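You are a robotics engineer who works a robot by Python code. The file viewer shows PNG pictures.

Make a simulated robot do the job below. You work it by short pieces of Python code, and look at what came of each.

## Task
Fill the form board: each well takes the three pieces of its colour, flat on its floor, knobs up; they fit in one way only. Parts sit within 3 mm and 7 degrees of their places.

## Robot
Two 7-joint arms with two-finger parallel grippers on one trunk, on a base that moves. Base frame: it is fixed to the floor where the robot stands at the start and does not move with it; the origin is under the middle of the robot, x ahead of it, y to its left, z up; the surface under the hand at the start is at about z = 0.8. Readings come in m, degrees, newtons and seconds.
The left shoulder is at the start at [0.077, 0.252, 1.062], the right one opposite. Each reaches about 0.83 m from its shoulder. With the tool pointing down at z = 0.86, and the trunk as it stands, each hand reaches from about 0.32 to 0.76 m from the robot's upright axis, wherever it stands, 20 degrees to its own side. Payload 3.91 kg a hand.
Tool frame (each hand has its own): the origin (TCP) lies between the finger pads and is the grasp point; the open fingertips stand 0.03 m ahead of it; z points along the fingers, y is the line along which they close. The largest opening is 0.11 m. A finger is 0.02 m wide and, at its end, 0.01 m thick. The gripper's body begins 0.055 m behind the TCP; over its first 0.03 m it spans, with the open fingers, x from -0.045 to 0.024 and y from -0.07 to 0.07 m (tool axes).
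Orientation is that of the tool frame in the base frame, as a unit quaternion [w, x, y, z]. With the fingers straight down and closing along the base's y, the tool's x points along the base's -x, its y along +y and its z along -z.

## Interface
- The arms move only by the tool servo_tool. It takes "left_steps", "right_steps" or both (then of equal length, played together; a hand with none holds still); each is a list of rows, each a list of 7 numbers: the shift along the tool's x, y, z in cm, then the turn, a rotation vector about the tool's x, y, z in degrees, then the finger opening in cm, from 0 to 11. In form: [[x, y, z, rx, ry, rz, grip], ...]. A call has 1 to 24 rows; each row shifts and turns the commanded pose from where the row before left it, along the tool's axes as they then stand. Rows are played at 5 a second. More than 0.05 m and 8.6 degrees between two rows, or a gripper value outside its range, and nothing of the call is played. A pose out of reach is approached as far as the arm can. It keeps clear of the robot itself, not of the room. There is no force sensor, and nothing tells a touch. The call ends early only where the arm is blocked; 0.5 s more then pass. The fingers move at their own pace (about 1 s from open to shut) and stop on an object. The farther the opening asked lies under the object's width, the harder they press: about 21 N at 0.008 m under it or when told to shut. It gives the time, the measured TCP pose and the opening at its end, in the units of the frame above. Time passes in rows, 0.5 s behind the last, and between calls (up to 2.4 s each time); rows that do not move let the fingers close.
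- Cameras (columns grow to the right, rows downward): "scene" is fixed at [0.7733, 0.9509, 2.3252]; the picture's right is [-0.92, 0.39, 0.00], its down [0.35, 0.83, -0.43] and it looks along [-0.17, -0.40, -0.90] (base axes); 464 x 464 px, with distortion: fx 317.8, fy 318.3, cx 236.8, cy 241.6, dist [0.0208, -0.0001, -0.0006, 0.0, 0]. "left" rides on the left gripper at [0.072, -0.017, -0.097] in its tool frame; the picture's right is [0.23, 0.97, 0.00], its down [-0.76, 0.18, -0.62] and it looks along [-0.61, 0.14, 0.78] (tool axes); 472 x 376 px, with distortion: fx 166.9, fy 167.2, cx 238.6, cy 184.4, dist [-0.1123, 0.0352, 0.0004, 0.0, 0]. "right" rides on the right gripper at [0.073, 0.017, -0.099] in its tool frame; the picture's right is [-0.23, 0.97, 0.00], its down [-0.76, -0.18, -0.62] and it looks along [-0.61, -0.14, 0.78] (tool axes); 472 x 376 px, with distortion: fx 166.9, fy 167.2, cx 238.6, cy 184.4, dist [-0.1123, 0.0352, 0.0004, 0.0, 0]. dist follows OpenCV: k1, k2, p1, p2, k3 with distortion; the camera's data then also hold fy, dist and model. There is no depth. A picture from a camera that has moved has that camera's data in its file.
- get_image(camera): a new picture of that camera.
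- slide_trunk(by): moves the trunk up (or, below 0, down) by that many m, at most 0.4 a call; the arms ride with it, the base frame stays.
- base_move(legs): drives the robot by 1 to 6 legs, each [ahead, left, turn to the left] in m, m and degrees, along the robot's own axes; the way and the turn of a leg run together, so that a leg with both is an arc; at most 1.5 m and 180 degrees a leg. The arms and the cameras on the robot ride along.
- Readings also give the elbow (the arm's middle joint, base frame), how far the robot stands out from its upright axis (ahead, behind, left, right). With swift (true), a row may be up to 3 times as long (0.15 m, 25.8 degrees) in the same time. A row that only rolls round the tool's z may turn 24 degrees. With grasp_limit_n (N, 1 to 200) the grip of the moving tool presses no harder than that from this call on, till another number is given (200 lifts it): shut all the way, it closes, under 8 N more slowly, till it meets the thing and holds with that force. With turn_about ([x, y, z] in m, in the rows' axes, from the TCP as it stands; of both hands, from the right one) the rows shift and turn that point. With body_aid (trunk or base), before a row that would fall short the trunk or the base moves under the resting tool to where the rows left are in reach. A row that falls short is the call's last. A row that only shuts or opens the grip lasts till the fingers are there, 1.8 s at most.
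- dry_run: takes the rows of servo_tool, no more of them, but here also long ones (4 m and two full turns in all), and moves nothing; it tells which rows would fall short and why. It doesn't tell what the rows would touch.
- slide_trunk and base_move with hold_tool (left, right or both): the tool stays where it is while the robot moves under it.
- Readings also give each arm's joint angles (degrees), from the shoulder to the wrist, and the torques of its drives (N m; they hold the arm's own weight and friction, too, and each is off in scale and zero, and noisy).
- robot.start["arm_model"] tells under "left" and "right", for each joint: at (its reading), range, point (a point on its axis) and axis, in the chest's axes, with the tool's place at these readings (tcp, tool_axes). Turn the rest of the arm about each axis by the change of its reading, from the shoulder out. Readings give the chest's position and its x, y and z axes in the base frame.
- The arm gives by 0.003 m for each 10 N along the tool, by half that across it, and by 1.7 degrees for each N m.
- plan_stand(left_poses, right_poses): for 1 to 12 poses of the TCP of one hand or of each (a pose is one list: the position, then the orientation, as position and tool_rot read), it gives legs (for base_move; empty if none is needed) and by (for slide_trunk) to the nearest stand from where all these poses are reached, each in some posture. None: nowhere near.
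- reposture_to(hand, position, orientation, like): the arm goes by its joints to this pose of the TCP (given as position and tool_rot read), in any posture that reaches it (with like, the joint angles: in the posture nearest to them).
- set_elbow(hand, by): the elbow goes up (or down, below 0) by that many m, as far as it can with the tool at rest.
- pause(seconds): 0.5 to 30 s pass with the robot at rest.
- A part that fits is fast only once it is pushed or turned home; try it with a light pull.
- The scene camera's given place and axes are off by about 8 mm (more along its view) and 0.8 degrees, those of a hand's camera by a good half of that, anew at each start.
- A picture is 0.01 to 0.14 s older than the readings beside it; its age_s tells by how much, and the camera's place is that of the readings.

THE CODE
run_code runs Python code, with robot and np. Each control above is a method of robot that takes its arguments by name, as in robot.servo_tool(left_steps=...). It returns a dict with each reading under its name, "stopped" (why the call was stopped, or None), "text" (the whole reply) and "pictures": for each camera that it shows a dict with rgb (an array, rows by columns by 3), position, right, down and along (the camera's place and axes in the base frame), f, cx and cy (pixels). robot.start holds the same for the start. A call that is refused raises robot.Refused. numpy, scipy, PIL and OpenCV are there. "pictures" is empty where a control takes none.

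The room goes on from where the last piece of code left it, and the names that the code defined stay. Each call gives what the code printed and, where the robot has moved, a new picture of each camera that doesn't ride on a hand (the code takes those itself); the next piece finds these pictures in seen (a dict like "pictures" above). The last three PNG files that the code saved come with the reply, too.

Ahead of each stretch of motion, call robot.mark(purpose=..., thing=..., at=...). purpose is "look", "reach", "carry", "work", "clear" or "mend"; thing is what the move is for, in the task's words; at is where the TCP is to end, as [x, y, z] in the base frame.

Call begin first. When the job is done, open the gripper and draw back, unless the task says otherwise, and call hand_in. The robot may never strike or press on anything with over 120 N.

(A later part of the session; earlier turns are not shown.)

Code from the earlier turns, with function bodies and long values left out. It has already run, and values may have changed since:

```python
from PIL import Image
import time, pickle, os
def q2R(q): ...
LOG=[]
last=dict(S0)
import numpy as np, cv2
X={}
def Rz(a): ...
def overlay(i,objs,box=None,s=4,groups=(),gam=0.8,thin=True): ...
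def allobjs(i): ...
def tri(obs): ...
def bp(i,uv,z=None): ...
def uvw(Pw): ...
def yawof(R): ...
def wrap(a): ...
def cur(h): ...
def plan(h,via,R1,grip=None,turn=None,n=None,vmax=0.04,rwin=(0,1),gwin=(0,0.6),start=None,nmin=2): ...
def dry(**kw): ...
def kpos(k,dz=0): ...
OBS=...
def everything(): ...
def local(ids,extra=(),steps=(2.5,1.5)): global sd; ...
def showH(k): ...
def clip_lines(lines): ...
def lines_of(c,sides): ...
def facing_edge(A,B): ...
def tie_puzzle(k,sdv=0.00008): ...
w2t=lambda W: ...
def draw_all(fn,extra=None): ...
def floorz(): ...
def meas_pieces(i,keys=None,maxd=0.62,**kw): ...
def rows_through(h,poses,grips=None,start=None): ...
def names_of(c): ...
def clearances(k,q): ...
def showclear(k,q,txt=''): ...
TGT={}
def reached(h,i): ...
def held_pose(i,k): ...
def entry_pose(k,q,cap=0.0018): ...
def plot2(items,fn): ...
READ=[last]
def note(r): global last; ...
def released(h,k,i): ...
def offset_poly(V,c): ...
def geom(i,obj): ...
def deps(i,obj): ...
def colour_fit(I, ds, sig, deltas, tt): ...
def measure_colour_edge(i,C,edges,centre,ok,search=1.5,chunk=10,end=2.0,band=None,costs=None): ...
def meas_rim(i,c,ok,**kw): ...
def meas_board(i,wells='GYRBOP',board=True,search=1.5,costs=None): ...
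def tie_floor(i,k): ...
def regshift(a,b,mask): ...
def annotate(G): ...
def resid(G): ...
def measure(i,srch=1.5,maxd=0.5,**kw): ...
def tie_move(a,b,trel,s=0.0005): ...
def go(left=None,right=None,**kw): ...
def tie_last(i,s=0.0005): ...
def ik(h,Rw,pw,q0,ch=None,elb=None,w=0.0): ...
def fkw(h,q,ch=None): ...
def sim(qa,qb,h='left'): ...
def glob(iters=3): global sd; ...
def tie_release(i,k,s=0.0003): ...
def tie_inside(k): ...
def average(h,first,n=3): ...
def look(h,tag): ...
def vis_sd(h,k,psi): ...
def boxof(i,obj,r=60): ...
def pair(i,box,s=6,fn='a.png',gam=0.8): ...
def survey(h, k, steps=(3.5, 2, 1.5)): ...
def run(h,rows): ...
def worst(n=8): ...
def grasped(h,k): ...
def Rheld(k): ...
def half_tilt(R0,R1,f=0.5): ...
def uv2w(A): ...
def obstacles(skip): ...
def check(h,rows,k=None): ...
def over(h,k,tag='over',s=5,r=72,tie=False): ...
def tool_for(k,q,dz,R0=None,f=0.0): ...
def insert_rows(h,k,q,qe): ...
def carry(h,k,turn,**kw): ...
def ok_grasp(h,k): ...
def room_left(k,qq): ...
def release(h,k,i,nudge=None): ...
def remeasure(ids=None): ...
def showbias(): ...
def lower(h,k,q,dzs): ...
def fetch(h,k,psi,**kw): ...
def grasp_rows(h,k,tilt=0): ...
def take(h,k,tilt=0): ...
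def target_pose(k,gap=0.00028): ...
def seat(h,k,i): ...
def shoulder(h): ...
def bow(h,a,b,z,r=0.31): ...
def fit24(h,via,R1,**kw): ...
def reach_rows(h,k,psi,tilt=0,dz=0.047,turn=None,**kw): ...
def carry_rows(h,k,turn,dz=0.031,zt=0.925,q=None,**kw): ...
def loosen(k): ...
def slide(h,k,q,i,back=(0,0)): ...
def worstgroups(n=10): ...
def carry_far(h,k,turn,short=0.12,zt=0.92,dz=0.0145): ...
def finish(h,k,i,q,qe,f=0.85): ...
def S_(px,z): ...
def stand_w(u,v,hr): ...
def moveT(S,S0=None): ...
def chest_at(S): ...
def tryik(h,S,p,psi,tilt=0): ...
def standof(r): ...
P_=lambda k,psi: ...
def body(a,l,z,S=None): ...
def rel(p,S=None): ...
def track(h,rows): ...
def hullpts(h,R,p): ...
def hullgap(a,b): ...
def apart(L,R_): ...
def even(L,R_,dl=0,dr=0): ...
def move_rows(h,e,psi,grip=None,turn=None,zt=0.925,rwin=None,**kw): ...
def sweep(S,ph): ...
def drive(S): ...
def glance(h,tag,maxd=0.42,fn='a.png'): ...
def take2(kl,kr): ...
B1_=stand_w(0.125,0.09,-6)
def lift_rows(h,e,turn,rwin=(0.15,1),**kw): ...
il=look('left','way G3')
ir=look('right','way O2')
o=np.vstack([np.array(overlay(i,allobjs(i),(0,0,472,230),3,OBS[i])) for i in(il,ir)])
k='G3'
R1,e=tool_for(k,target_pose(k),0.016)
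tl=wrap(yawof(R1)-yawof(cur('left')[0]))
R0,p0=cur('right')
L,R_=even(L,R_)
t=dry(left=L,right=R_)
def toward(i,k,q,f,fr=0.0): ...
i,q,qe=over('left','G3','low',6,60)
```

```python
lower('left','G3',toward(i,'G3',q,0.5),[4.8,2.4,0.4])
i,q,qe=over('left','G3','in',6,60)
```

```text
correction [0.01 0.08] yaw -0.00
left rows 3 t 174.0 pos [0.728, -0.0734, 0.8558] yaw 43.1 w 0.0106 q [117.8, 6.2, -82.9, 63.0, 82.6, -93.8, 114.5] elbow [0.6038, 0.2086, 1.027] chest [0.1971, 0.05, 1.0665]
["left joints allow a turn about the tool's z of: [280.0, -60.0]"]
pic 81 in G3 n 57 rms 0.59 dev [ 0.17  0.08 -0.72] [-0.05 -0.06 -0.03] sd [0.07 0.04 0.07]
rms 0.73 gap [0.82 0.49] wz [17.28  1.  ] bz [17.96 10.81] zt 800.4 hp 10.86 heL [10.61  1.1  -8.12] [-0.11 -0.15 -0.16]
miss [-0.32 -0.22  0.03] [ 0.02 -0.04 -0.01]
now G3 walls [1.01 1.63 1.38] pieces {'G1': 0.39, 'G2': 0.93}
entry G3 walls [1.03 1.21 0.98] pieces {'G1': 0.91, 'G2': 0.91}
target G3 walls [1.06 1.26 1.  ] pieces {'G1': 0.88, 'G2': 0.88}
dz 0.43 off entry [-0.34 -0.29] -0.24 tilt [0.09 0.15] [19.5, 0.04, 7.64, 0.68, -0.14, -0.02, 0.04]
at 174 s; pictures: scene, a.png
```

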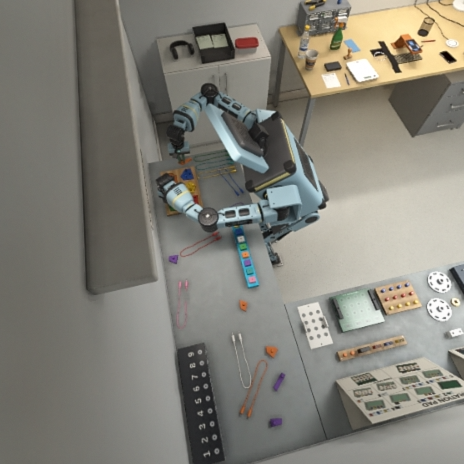

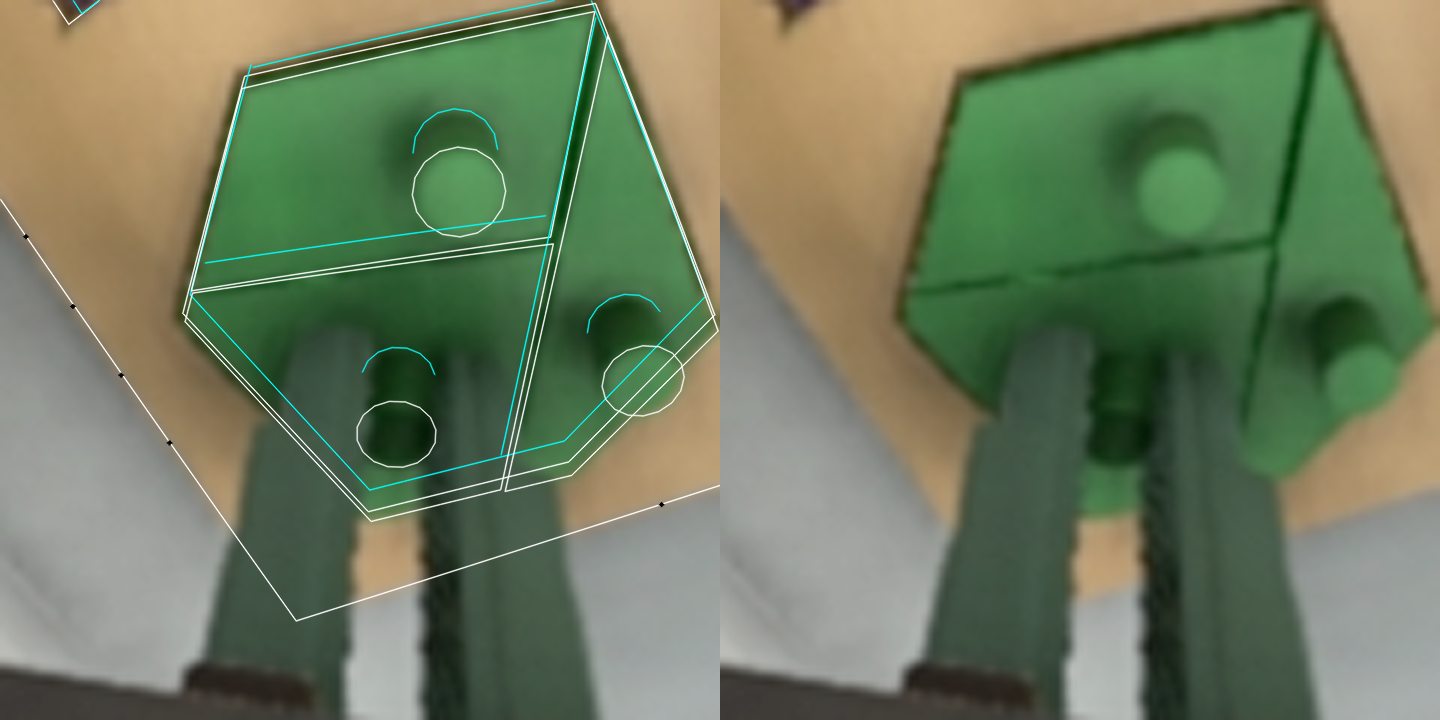

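```python
j=release('left','G3',i)
R1,e=tool_for('O2',X['NO2'],0); print(yawof(R1),uvw(e),np.round([uvw(P_)[0] for P_ in hullpts('right',R1,e)],3))
A=np.mean([robot.get_image(camera='scene')['pictures']['scene']['rgb'].astype(float) for _ in range(6)],0)
Image.fromarray(np.clip(A[100:220,140:230]*1.25,0,255).astype(np.uint8)).resize((900,1200),Image.BICUBIC).save('a.png')
ids=[0,1,2,3,4,5,6,7,8,9,10,13,71,72,73,74]
T=[cv2.putText(LOG[a]['rgb'].copy(),str(a),(10,30),0,1,(255,0,0),2) for a in ids]
Image.fromarray(np.vstack([np.hstack(T[4*r:4*r+4]) for r in range(4)])).save('b.png')
```

```text
left rows 1 t 174.6 pos [0.7281, -0.0734, 0.8558] yaw 43.1 w 0.0195 q [117.8, 6.2, -82.9, 62.9, 82.6, -93.7, 114.5] elbow [0.6038, 0.2086, 1.027] chest [0.1971, 0.05, 1.0665]
["left joints allow a turn about the tool's z of: [280.0, -60.0]"]
pic 82 open G3 n 57 rms 0.65 dev [-0.03  0.08 -0.63] [ 0.   -0.03 -0.05] sd [0.07 0.05 0.07]
hand moved on release [0.07 0.02 0.07]
left at G3 walls [1.01 1.63 1.38] pieces {'G1': 0.39, 'G2': 0.93}
-145.03035102518848 [ 0.73230339 -0.14065383  0.8542903 ] [0.644 0.749 0.701 0.806 0.795 0.837 0.775 0.792 0.774 0.732 0.689 0.672 0.69  0.733]
at 175 s; pictures: scene, o.png, a.png, b.png
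```

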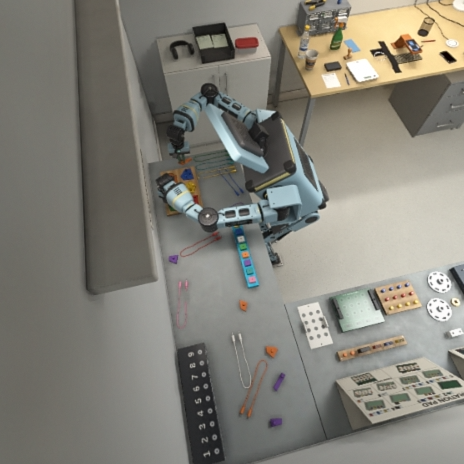

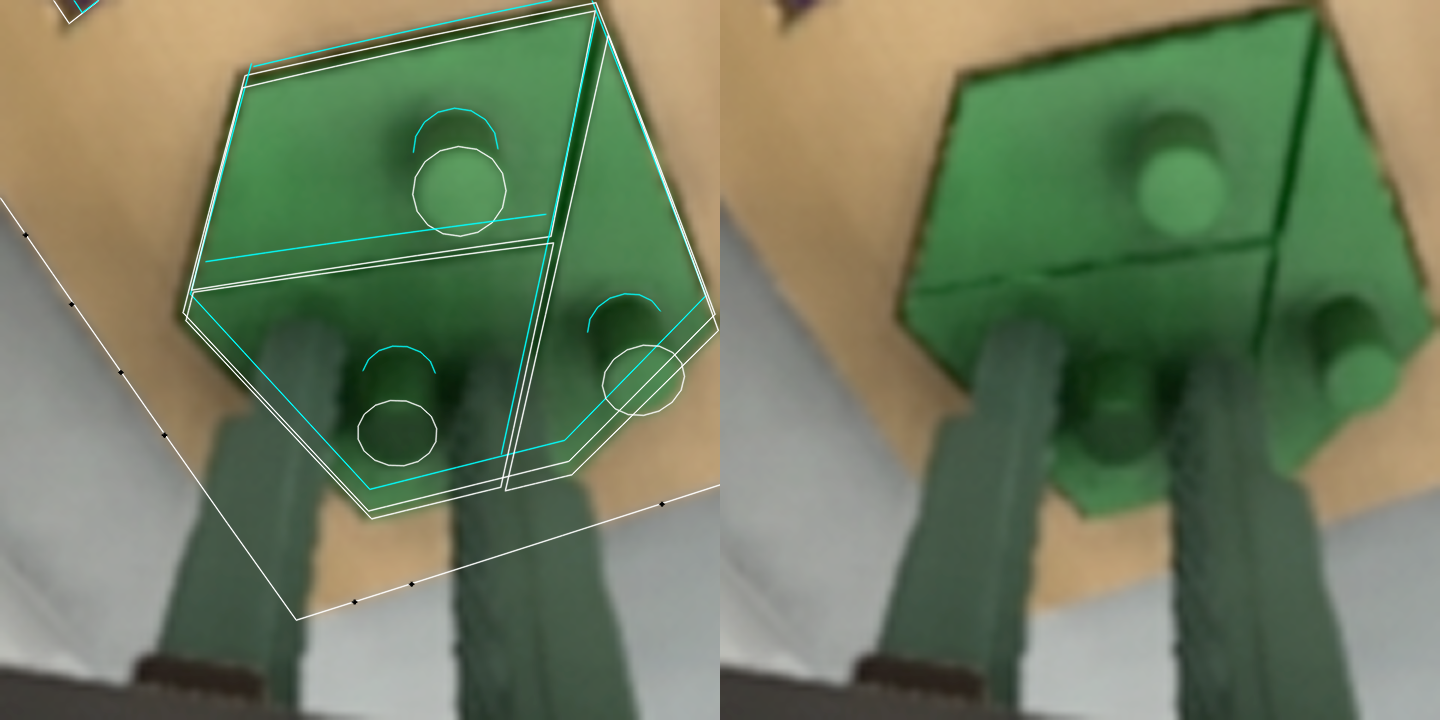

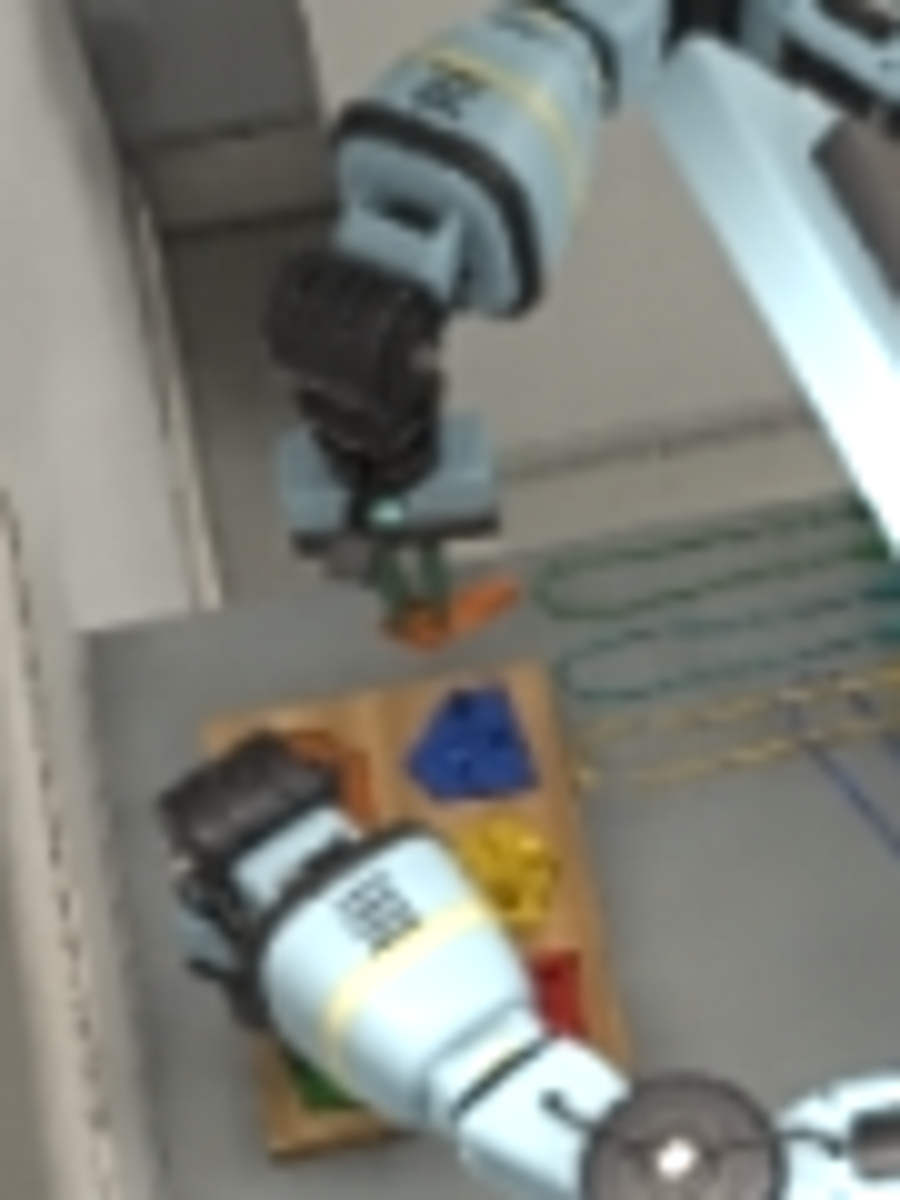

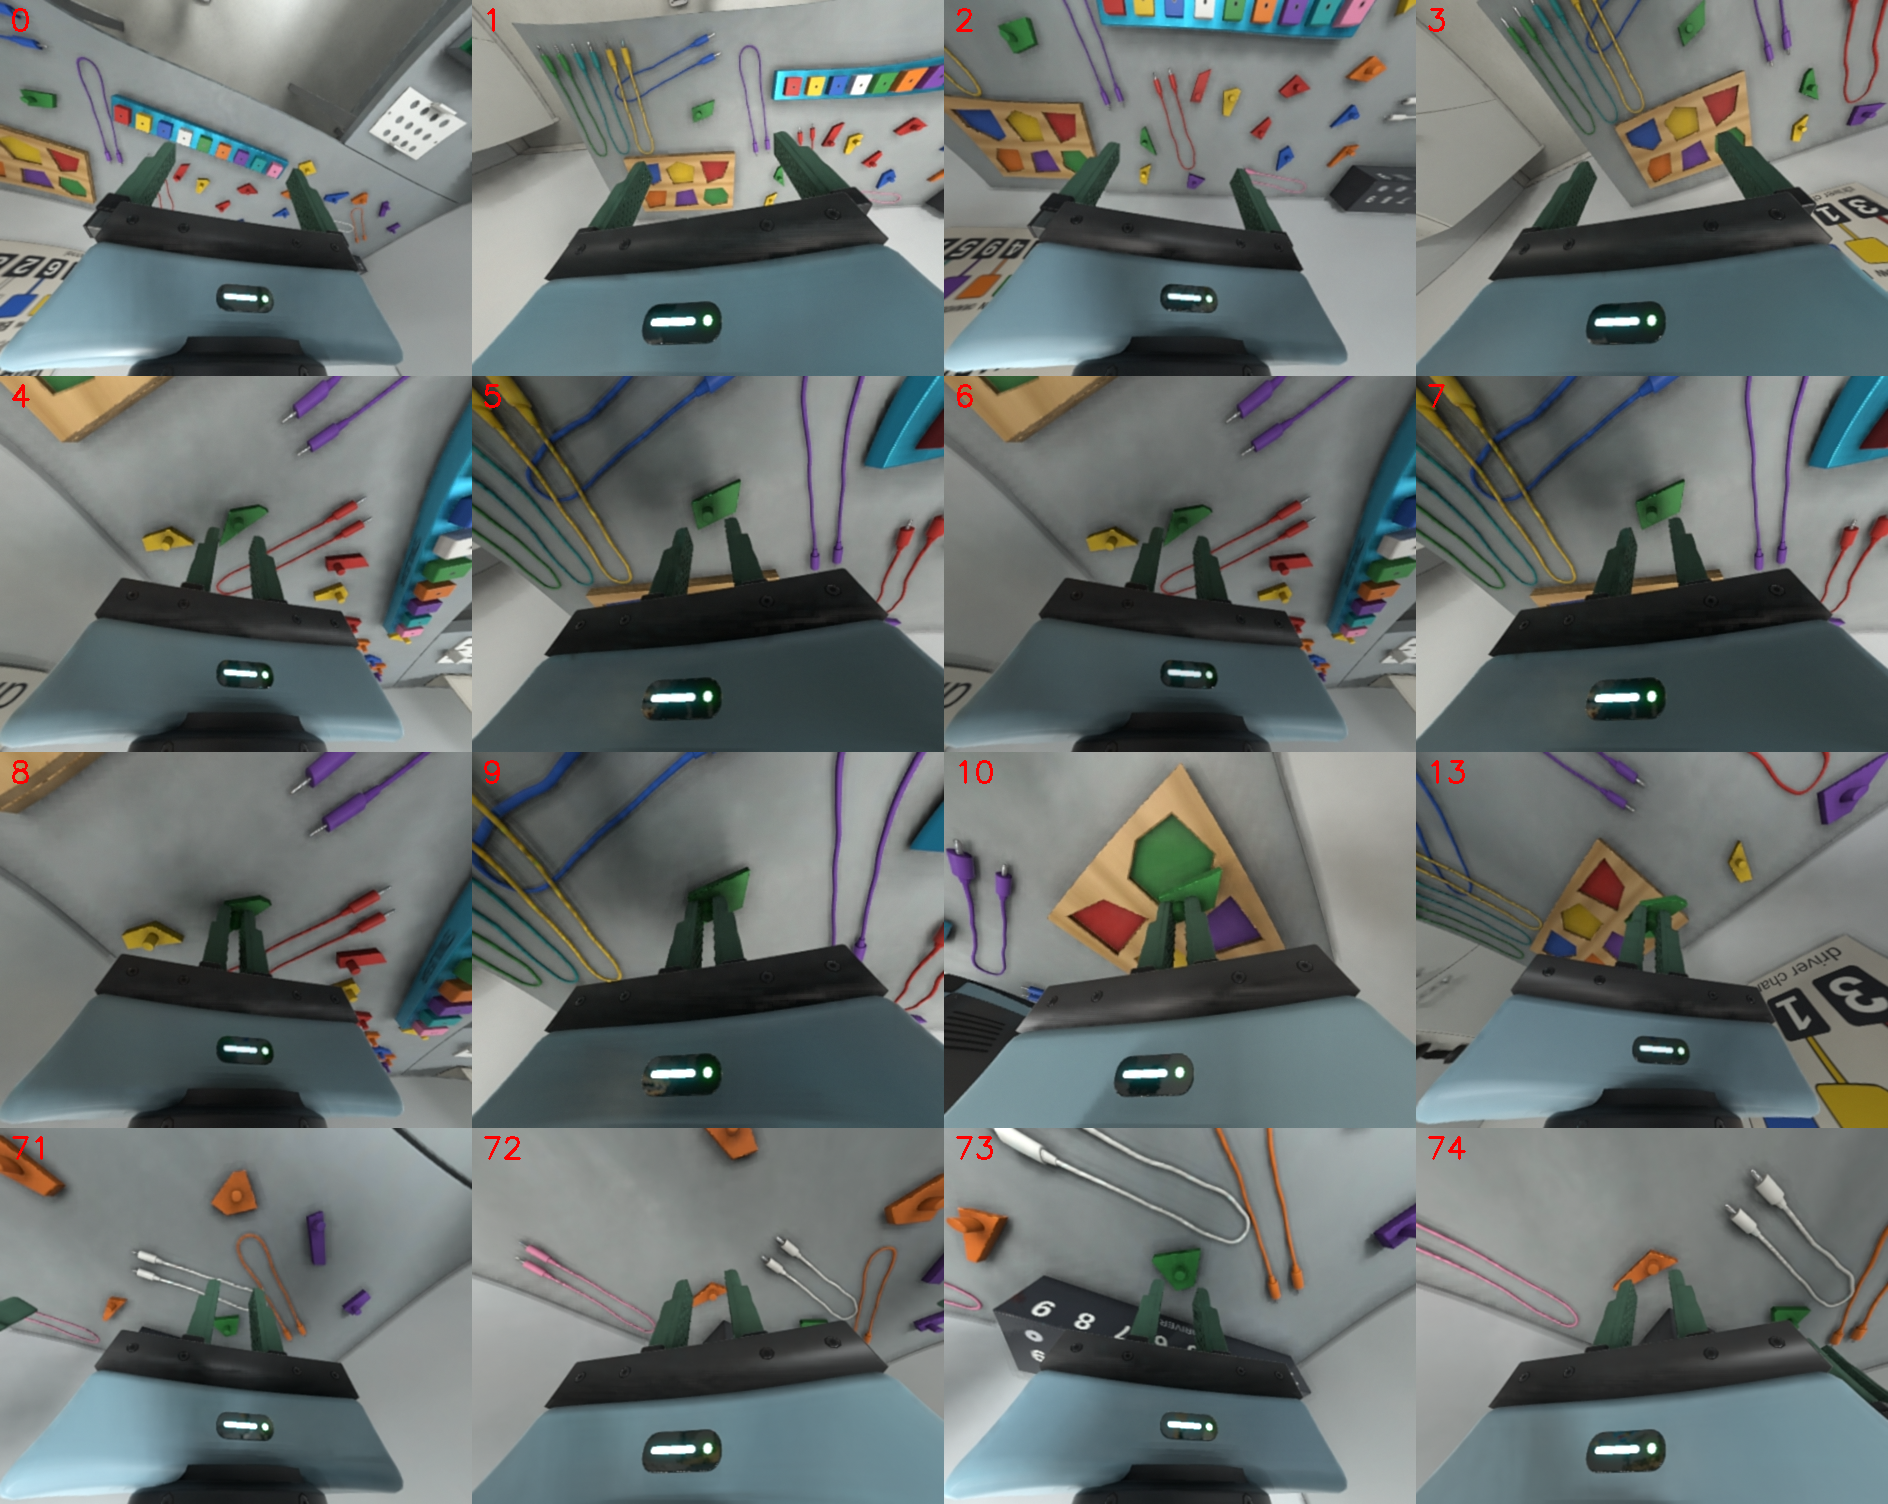

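```python
print(os.getcwd(),len(os.listdir('.')),sorted(os.listdir('.'))[:60])
print(os.listdir('/workdir'),os.listdir('/workdir/runs'))
print([k for k in robot.start.keys()])
print(robot.start['text'][:3000])
T=[np.array(Image.fromarray(LOG[a]['rgb']).resize((944,752),Image.BICUBIC)) for a in(10,13,3,2)]
Image.fromarray(np.vstack([np.hstack(T[:2]),np.hstack(T[2:])])).save('b.png')
```

```text
/workdir/runs/start0 31 ['.link', '.mark', '.new', '.shown', 'a.png', 'all.png', 'b.png', 'balib.py', 'balib2.py', 'balib3.py', 'balib4.py', 'c.png', 'f2.png', 'f3.png', 'fitlib.py', 'g.png', 'l.png', 'l2.png', 'left.png', 'left_top.png', 'log.pkl', 'movelib.py', 'now.json', 'o.png', 'pics', 'printed.txt', 'r.png', 'right.png', 'right_top.png', 's.png', 'scene_top.png']
['pics', 'runs'] ['start0']
['stopped', 'text', 'time_s', 'left_position', 'left_tool_rot', 'left_width', 'left_joint angles', 'left_joint torques', 'left_elbow', 'right_position', 'right_tool_rot', 'right_width', 'right_joint angles', 'right_joint torques', 'right_elbow', 'trunk travel left (down, up)', 'robot x, y, heading', 'stands out', 'chest position', 'chest axes', 'pictures', 'arm_model']
time_s: 0.0
left_position: [0.3753, 0.369, 1.0826]
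left_tool_rot: [0.0, -0.001, 1.0, 0.0]
left_width: 0.1101
left_joint angles: [27.4, 119.3, 27.7, 117.4, 125.8, -93.8, 37.3]
left_joint torques: [6.31, 10.52, 6.96, -4.05, -0.05, -0.12, 0.02]
left_elbow: [0.1207, 0.536, 1.2331]
right_position: [0.4297, -0.0357, 1.1084]
right_tool_rot: [0.0, 0.001, 1.0, -0.001]
right_width: 0.1102
right_joint angles: [141.9, 16.2, -72.4, 95.2, -67.8, 110.1, -94.0]
right_joint torques: [16.44, 0.27, 6.05, -2.14, 0.1, 0.0, -0.04]
right_elbow: [0.382, -0.3145, 1.1813]
trunk travel left (down, up): [-0.325, 0.189]
robot x, y, heading: [0.001, -0.0006, -0.0]
stands out: [0.481, 0.311, 0.616, 0.385]
chest position: [0.06, -0.0002, 1.0722]
chest axes: [[0.8457, 0.0, -0.5337], [0.0, 1.0, 0.0], [0.5337, 0.0, 0.8457]]
at 175 s; pictures: b.png
```

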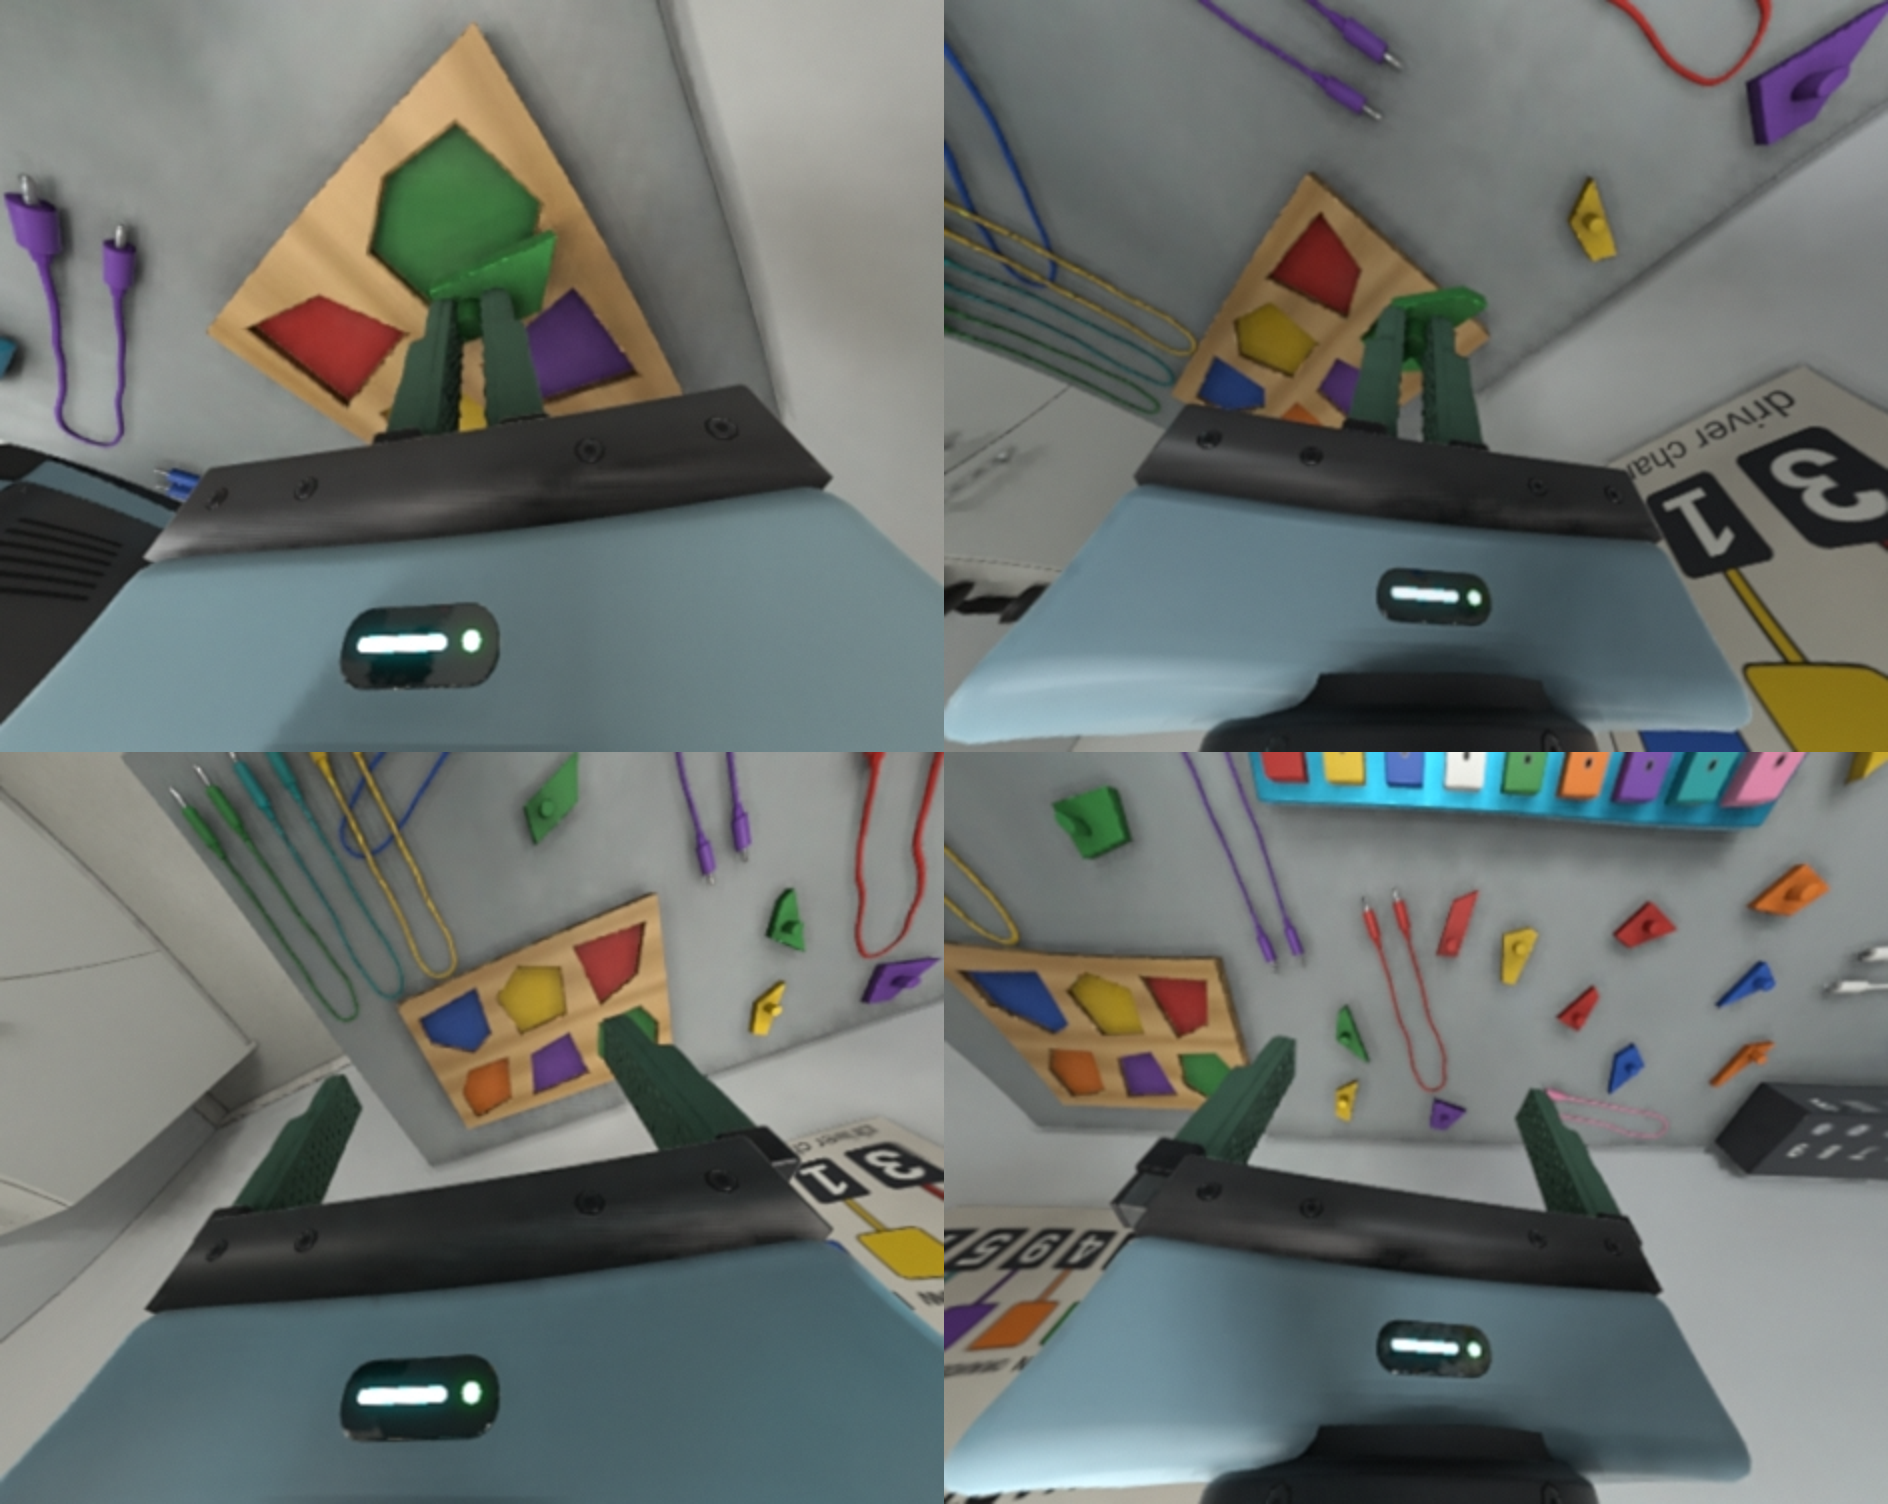

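```python
out=[]
for r in READ:
    if 'stands out' not in r or 'left_position' not in r: continue
    bx,by,bh=r['robot x, y, heading']
    for s,az in zip(r['stands out'],(0,180,90,-90)):
        d=np.array([np.cos(np.radians(bh+az)),np.sin(np.radians(bh+az)),0])
        for h in('left','right'):
            ex=s-(np.array(r[h+'_position'])-[bx,by,0])@d; R=q2R(r[h+'_tool_rot']); dt=R.T@d
            el=s-(np.array(r[h+'_elbow'])-[bx,by,0])@d
            fa=np.array(r[h+'_position'])-r[h+'_elbow']; fa=np.degrees(np.arctan2(fa[1],fa[0]))-(bh+az)
            if ex<0.135 and el>0.09: out.append((h,round(np.degrees(np.arctan2(dt[1],dt[0]))),round(ex,3),round(wrap(fa))))
for h in('left','right'): print(h,sorted(set((o[1],float(o[2]),o[3]) for o in out if o[0]==h)))
print('poster corner',tri([(13,((1804-944)/2-0.25,365/2-0.25)),(3,(880/2-0.25,(1120-752)/2-0.25))]))
for i,pts in((10,[(657,0),(700,150),(745,300),(678,10),(722,160),(760,300)]),(13,[(1560-944,345),(1700-944,240),(1850-944,135)])):
    print(i,[uvw(np.array(bp(i,(a/2-0.25,b/2-0.25),0.8003)).ravel()).round(3) for a,b in pts])
```

```text
left [(-180, 0.044, -75), (-180, 0.045, -75), (-140, 0.054, -41), (-137, 0.055, -74), (-137, 0.056, -74), (-137, 0.057, -73), (-135, 0.055, -35), (-135, 0.055, -34), (-130, 0.055, -60), (-130, 0.059, -60), (-125, 0.057, -4), (-125, 0.058, -4), (-125, 0.111, -22), (-125, 0.113, -23), (-123, 0.06, -70), (-123, 0.06, -69), (-123, 0.061, -70), (-123, 0.061, -69), (-122, 0.056, -50), (-122, 0.057, -51), (-122, 0.058, -51), (-119, 0.06, -70), (-119, 0.06, -69), (-119, 0.061, -70), (-118, 0.06, -74), (-118, 0.061, -74), (-118, 0.062, -74), (-111, 0.059, -72), (-110, 0.06, -72), (-110, 0.06, -69), (-110, 0.061, -69), (-110, 0.062, -70), (-110, 0.062, -68), (-19, 0.101, -56), (-2, 0.103, -74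), (-2, 0.104, -73), (1, 0.102, -64), (73, 0.096, -37), (73, 0.1, -38), (88, 0.054, 16), (88, 0.054, 17), (90, 0.057, -57), (90, 0.057, -56), (108, 0.059, -57), (108, 0.06, -56), (131, 0.057, -57), (132, 0.058, -68), (133, 0.056, -68), (133, 0.058, -69), (138, 0.055, -76), (141, 0.055, -30), (141, 0.056, -30), (164, 0.051, -22), (164, 0.059, -44), (164, 0.062, -45), (173, 0.046, -78), (173, 0.046, -77), (173, 0.047, -78)]
right [(-161, 0.115, 47), (-160, 0.046, 63), (-160, 0.049, 63), (74, 0.059, 55), (120, 0.062, 51), (120, 0.062, 52), (120, 0.062, 53), (120, 0.063, 51), (120, 0.063, 52), (120, 0.063, 53), (120, 0.064, 53), (120, 0.065, 53), (120, 0.089, 52), (120, 0.103, 51), (120, 0.122, 53), (120, 0.125, 53), (120, 0.13, 52), (120, 0.13, 53), (120, 0.134, 52), (125, 0.096, 54), (125, 0.101, 53)]
poster corner [0.87088148 0.1044651  0.94786924]
10 [array([0.832, 0.052, 0.8  ]), array([ 0.831, -0.008,  0.8  ]), array([ 0.829, -0.107,  0.8  ]), array([0.838, 0.044, 0.8  ]), array([ 0.838, -0.019,  0.8  ]), array([ 0.837, -0.113,  0.8  ])]
13 [array([0.846, 0.128, 0.8  ]), array([0.843, 0.281, 0.8  ]), array([0.843, 0.378, 0.8  ])]
at 175 s; pictures: none, as the robot has not moved
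```

```python
def hullpts(h,R,p):
    s=-1 if h=='left' else 1
    A=[[x,y,-0.07] for x in(-0.045,0.026) for y in(-0.057,0.057)]+[[0.103,s*0.0,-0.1],[0.1,s*0.02,-0.1],[0.093,s*0.038,-0.1],[0.1,-s*0.01,-0.1]]+[[0.06*np.cos(a),0.06*np.sin(a),-0.2] for a in np.arange(0,6.28,0.785)]
    return np.array(A)@R.T+p
for h,k in(('right','O3'),('right','O1'),('left','P2'),('left','P3')): print(h,k,[(psi,round(float(vis_sd(h,k,psi)),2)) for psi in range(-180,180,15)])
S2=stand_w(0.10,0.47,42); print(rel(kpos('O3'),S2),rel(kpos('P2'),S2))
tryik('right',S2,kpos('O3'),-97); tryik('left',S2,kpos('P2'),90)
k='O2'; qe=entry_pose(k,target_pose(k)); showclear(k,qe,'entry'); showclear(k,target_pose(k),'target'); print(room_left(k,target_pose(k)))
R1,e=tool_for(k,qe,0.016); tr=wrap(yawof(R1)-yawof(cur('right')[0])); print(tr)
R_=carry_rows('right',k,tr,dz=0.016,zt=0.915,nmin=8); L=move_rows('left',body(0.50,0.38,0.945),yawof(cur('left')[0]),grip=3.0); print(len(L),len(R_))
L,R_=even(L,R_,dr=max(3,len(L)-len(R_))); check('left',L); apart(L,R_); print(dry(left=L,right=R_))
```

```text
right O3 [(-180, 0.24), (-165, 0.26), (-150, 0.26), (-135, 0.25), (-120, 0.27), (-105, 0.31), (-90, 0.29), (-75, 0.31), (-60, 0.29), (-45, 0.34), (-30, 0.38), (-15, 0.4), (0, 0.35), (15, 0.26), (30, 0.29), (45, 0.31), (60, 0.3), (75, 0.29), (90, 0.28), (105, 0.29), (120, 0.36), (135, 0.4), (150, 0.4), (165, 0.26)]
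right O1 [(-180, 0.23), (-165, 0.23), (-150, 0.26), (-135, 0.37), (-120, 0.56), (-105, 0.52), (-90, 0.46), (-75, 0.41), (-60, 0.35), (-45, 0.34), (-30, 0.39), (-15, 0.4), (0, 0.38), (15, 0.25), (30, 0.3), (45, 0.49), (60, 0.49), (75, 0.49), (90, 0.44), (105, 0.36), (120, 0.51), (135, 0.49), (150, 0.33), (165, 0.25)]
left P2 [(-180, 0.28), (-165, 0.28), (-150, 0.28), (-135, 0.28), (-120, 0.28), (-105, 0.26), (-90, 0.28), (-75, 0.26), (-60, 0.27), (-45, 0.26), (-30, 0.26), (-15, 0.3), (0, 0.73), (15, 0.38), (30, 0.57), (45, 0.7), (60, 0.34), (75, 0.31), (90, 0.28), (105, 0.26), (120, 0.28), (135, 0.27), (150, 0.26), (165, 0.27)]
left P3 [(-180, 0.45), (-165, 0.44), (-150, 0.32), (-135, 0.29), (-120, 0.27), (-105, 0.25), (-90, 0.26), (-75, 0.33), (-60, 0.39), (-45, 0.43), (-30, 0.46), (-15, 0.47), (0, 0.44), (15, 0.42), (30, 0.31), (45, 0.36), (60, 0.36), (75, 0.31), (90, 0.36), (105, 0.35), (120, 0.41), (135, 0.78), (150, 0.71), (165, 0.4)]
[0.53063082 0.12132777 0.84426762] [0.59549427 0.2123948  0.84426762]
right psi -97 reach 0.582 err 0.0 [122. -10. -93.  61. -89.  87.  21.] elbow uv [0.51 0.62 1.05]
left psi 90 reach 0.516 err 0.0 [122.  35. -92.  84.  89. -87. 106.] elbow uv [0.09 1.03 1.05]
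entry O2 walls [1.   0.95 1.28] pieces {}
target O2 walls [0.65 0.62 0.26] pieces {}
{'O1': 1.07, 'O3': 1.07}
-40.35207780668674
to [ 0.6998 -0.2581  0.8703] yaw -145.5 uv [ 0.732 -0.142  0.87 ]
rows 8 least height over things (np.float64(0.009175565849124268), 'board', 7)
14 8
rows 14 least height over things (np.float64(0.03822391558200133), 'G3 knob', 3)
hands apart [0.05 0.05 0.05 0.05 0.08 0.12 0.16 0.19 0.23 0.26 0.3  0.35 0.38 0.4  0.41] farthest u 0.826
every row is in reach
at 175 s; pictures: scene
```

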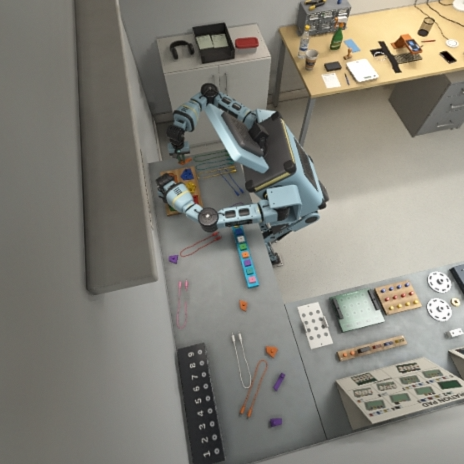

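```python
robot.mark(purpose='carry',thing='orange piece',at=tool_for('O2',X['NO2'],0)[1].round(3).tolist())
tg=TGT['left']; R_=carry_rows('right','O2',tr,dz=0.016,zt=0.915,nmin=8); L,R_=even(L,R_,dr=len(L)-len(R_))
go(left=L,right=R_); i,q,qe=over('right','O2'); showH('O2')
bx,by,bh=last['robot x, y, heading']; print('stands out',last['stands out'],'beyond tcp',last['stands out'][0]-rel(last['right_position'])[0])
```

```text
to [ 0.6998 -0.2581  0.8703] yaw -145.5 uv [ 0.732 -0.142  0.87 ]
rows 8 least height over things (np.float64(0.009175565849124268), 'board', 7)
left rows 14 t 178.2 pos [0.7137, 0.302, 0.942] yaw 43.1 w 0.0297 q [119.4, 65.1, -74.3, 103.9, 92.0, -103.0, 97.1] elbow [0.514, 0.526, 1.0628] chest [0.1952, 0.0514, 1.0748]
right rows 14 t 178.2 pos [0.701, -0.2593, 0.8712] yaw -145.9 w 0.0107 q [131.2, 23.6, -106.3, 70.2, -77.9, 81.0, -4.9] elbow [0.4198, -0.3833, 1.1027] chest [0.1952, 0.0514, 1.0748]
["left joints allow a turn about the tool's z of: [270.0, -70.0]", "right joints allow a turn about the tool's z of: [180.0, -160.0]"]
pic 83 over O2 n 78 rms 0.99 dev [-1.12 -1.04 -0.61] [ 0.06 -0.03 -0.09] sd [0.04 0.06 0.09]
rms 0.73 gap [0.81 0.49] wz [17.23  1.  ] bz [17.92 10.78] zt 800.4 hp 10.86 heL [10.59  1.1  -8.08] [-0.11 -0.15 -0.17]
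miss [ 0.78 -1.5   1.39] [-0.15 -0.01 -0.43]
now O2 walls [2.18 0.22 2.02] pieces {}
entry O2 walls [1.   0.95 1.27] pieces {}
target O2 walls [0.64 0.61 0.26] pieces {}
dz 17.44 off entry [ 0.72 -1.65] -0.44 tilt [ 0.06 -0.04] [21.11, 0.17, 6.87, -1.02, -0.09, -0.22, 0.03]
HO2 [ 0.04  0.35 43.06] [-35.43  -0.09  -0.24] sd [0.27 0.25 0.39] [0.14 0.15 0.16]
stands out [0.715, 0.312, 0.614, 0.436] beyond tcp 0.08288635375455933
at 178 s; pictures: scene, a.png
```

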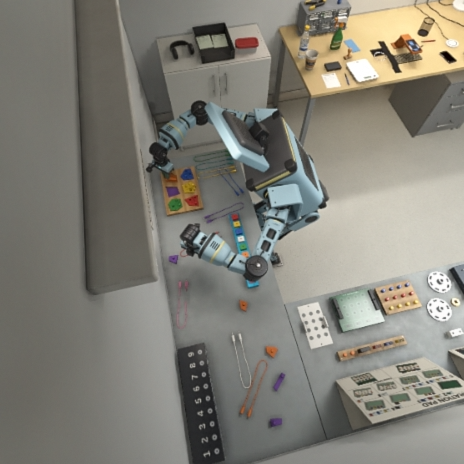

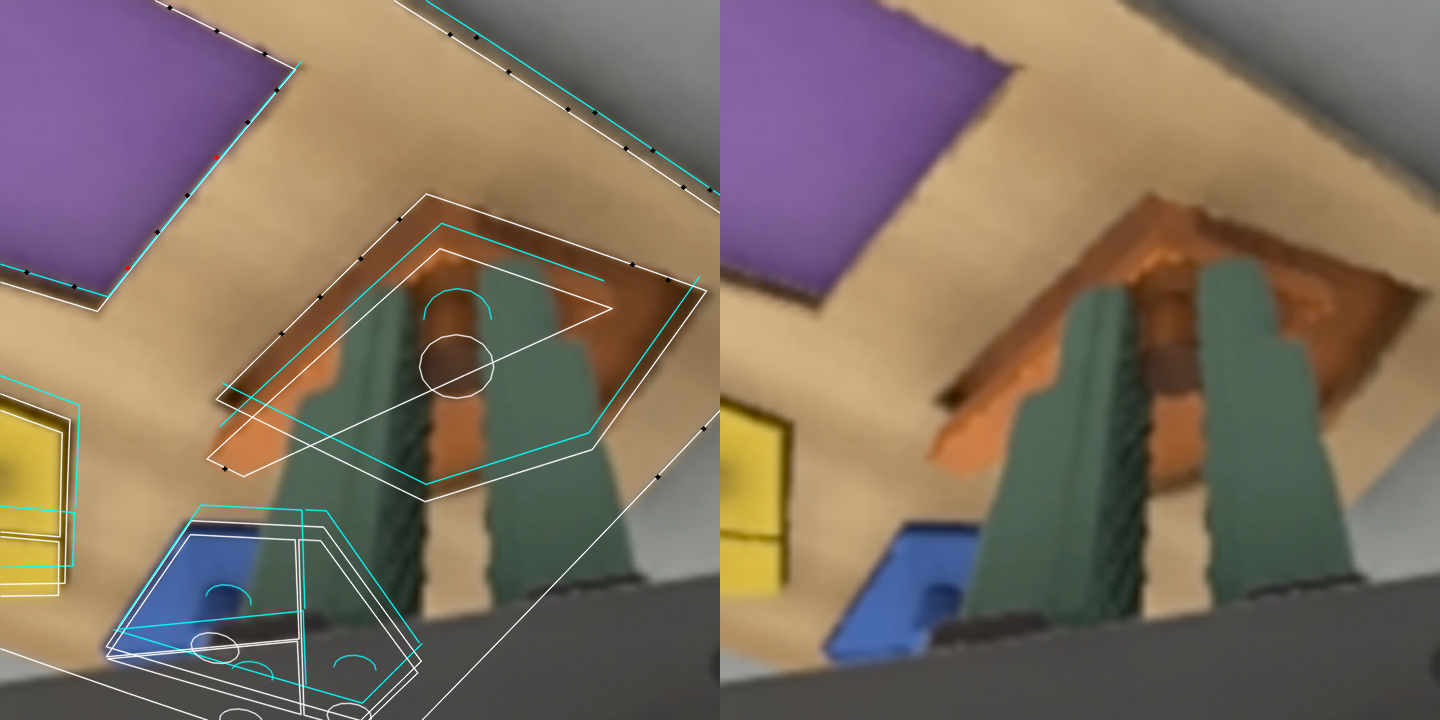

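```python
lower('right','O2',toward(i,'O2',qe,0.8,0.7),[15,12,9.6,8.4])
i,q,qe=over('right','O2','low',6,60)
```

```text
correction [-0.58  1.32] yaw 0.31
right rows 4 t 179.4 pos [0.6998, -0.2584, 0.8626] yaw -145.4 w 0.0107 q [130.4, 23.7, -106.5, 70.6, -78.6, 80.2, -5.0] elbow [0.4203, -0.3801, 1.0986] chest [0.1954, 0.0514, 1.0746]
["right joints allow a turn about the tool's z of: [180.0, -160.0]"]
pic 84 low O2 n 81 rms 0.92 dev [-0.83 -0.54 -1.41] [ 0.05 -0.01 -0.03] sd [0.04 0.06 0.07]
rms 0.73 gap [0.82 0.49] wz [17.2  1. ] bz [17.88 10.75] zt 800.4 hp 10.86 heL [10.57  1.09 -8.07] [-0.11 -0.15 -0.17]
miss [-0.28 -0.12 -1.09] [ 0.02 -0.03  0.19]
now O2 walls [0.92 1.13 1.8 ] pieces {}
entry O2 walls [1.   0.95 1.28] pieces {}
target O2 walls [0.65 0.61 0.26] pieces {}
dz 7.30 off entry [-0.16 -0.44] 0.06 tilt [ 0.09 -0.02] [19.92, -0.04, 6.69, -1.01, -0.05, -0.09, 0.09]
at 179 s; pictures: scene, a.png
```

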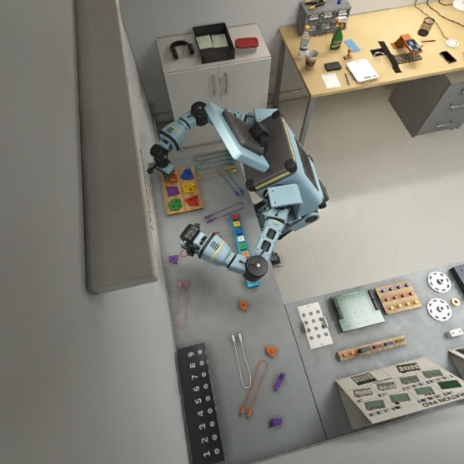

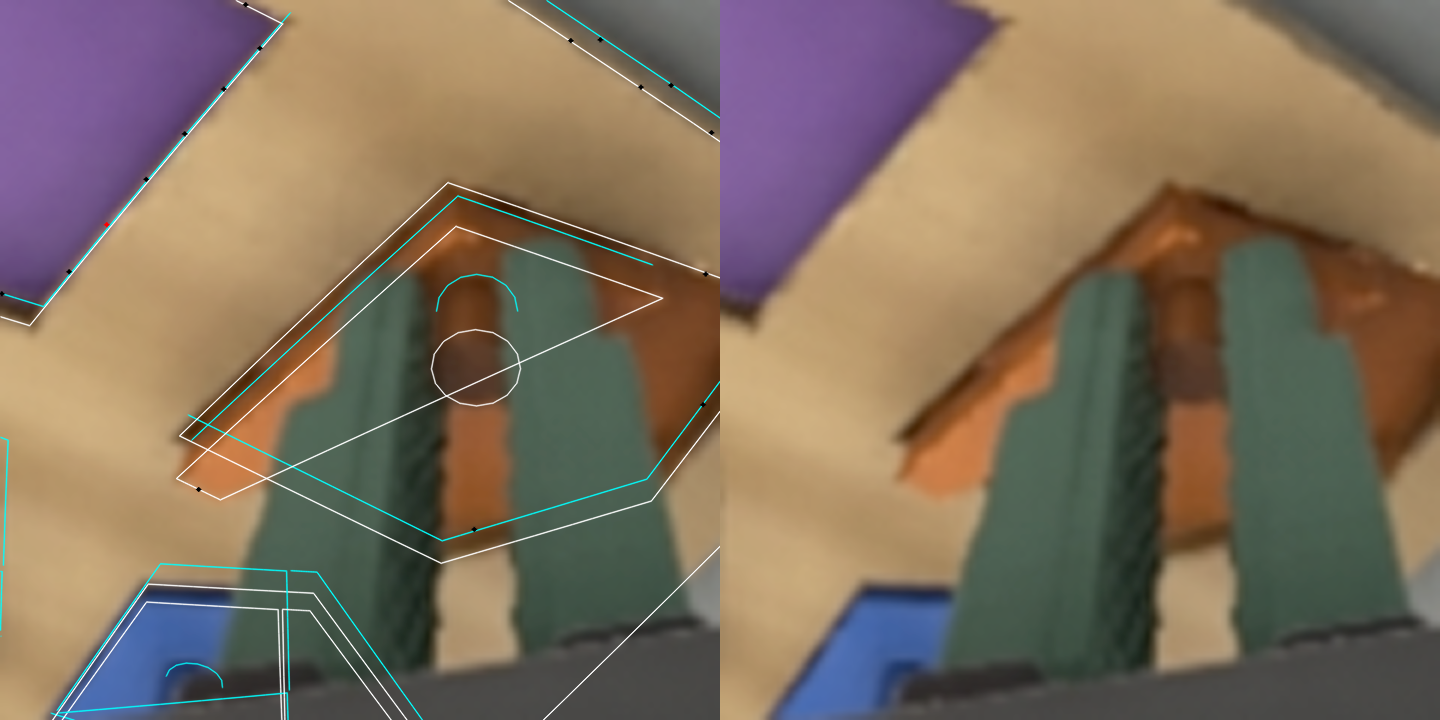

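```python
i,q,qe=finish('right','O2',i,q,qe,f=0.4)
```

```text
entry corr [0.06 0.18] final corr [0.32 1.64]
right rows 4 t 180.5 pos [0.7005, -0.2566, 0.8552] yaw -144.8 w 0.0107 q [129.7, 23.5, -106.6, 70.4, -78.8, 79.6, -5.4] elbow [0.4257, -0.3848, 1.0975] chest [0.1954, 0.0513, 1.0746]
["right joints allow a turn about the tool's z of: [180.0, -160.0]"]
pic 85 in O2 n 79 rms 0.94 dev [-0.77 -1.01 -0.53] [ 0.03 -0.03 -0.09] sd [0.04 0.07 0.07]
rms 0.73 gap [0.82 0.49] wz [17.16  1.  ] bz [17.84 10.71] zt 800.4 hp 10.85 heL [10.56  1.09 -8.05] [-0.12 -0.15 -0.17]
miss [ 0.02 -0.21  0.52] [0.06 0.08 0.01]
now O2 walls [0.7  0.85 0.78] pieces {}
entry O2 walls [1.   0.96 1.28] pieces {}
target O2 walls [0.65 0.61 0.26] pieces {}
dz 0.95 off entry [0.08 1.02] 0.54 tilt [0.01 0.04] [21.09, -0.91, 7.18, -1.16, 0.19, 0.12, 0.04]
room left {'O1': 0.9, 'O3': 0.92} at best {'O1': 1.08, 'O3': 1.08}
at 181 s; pictures: scene, a.png
```

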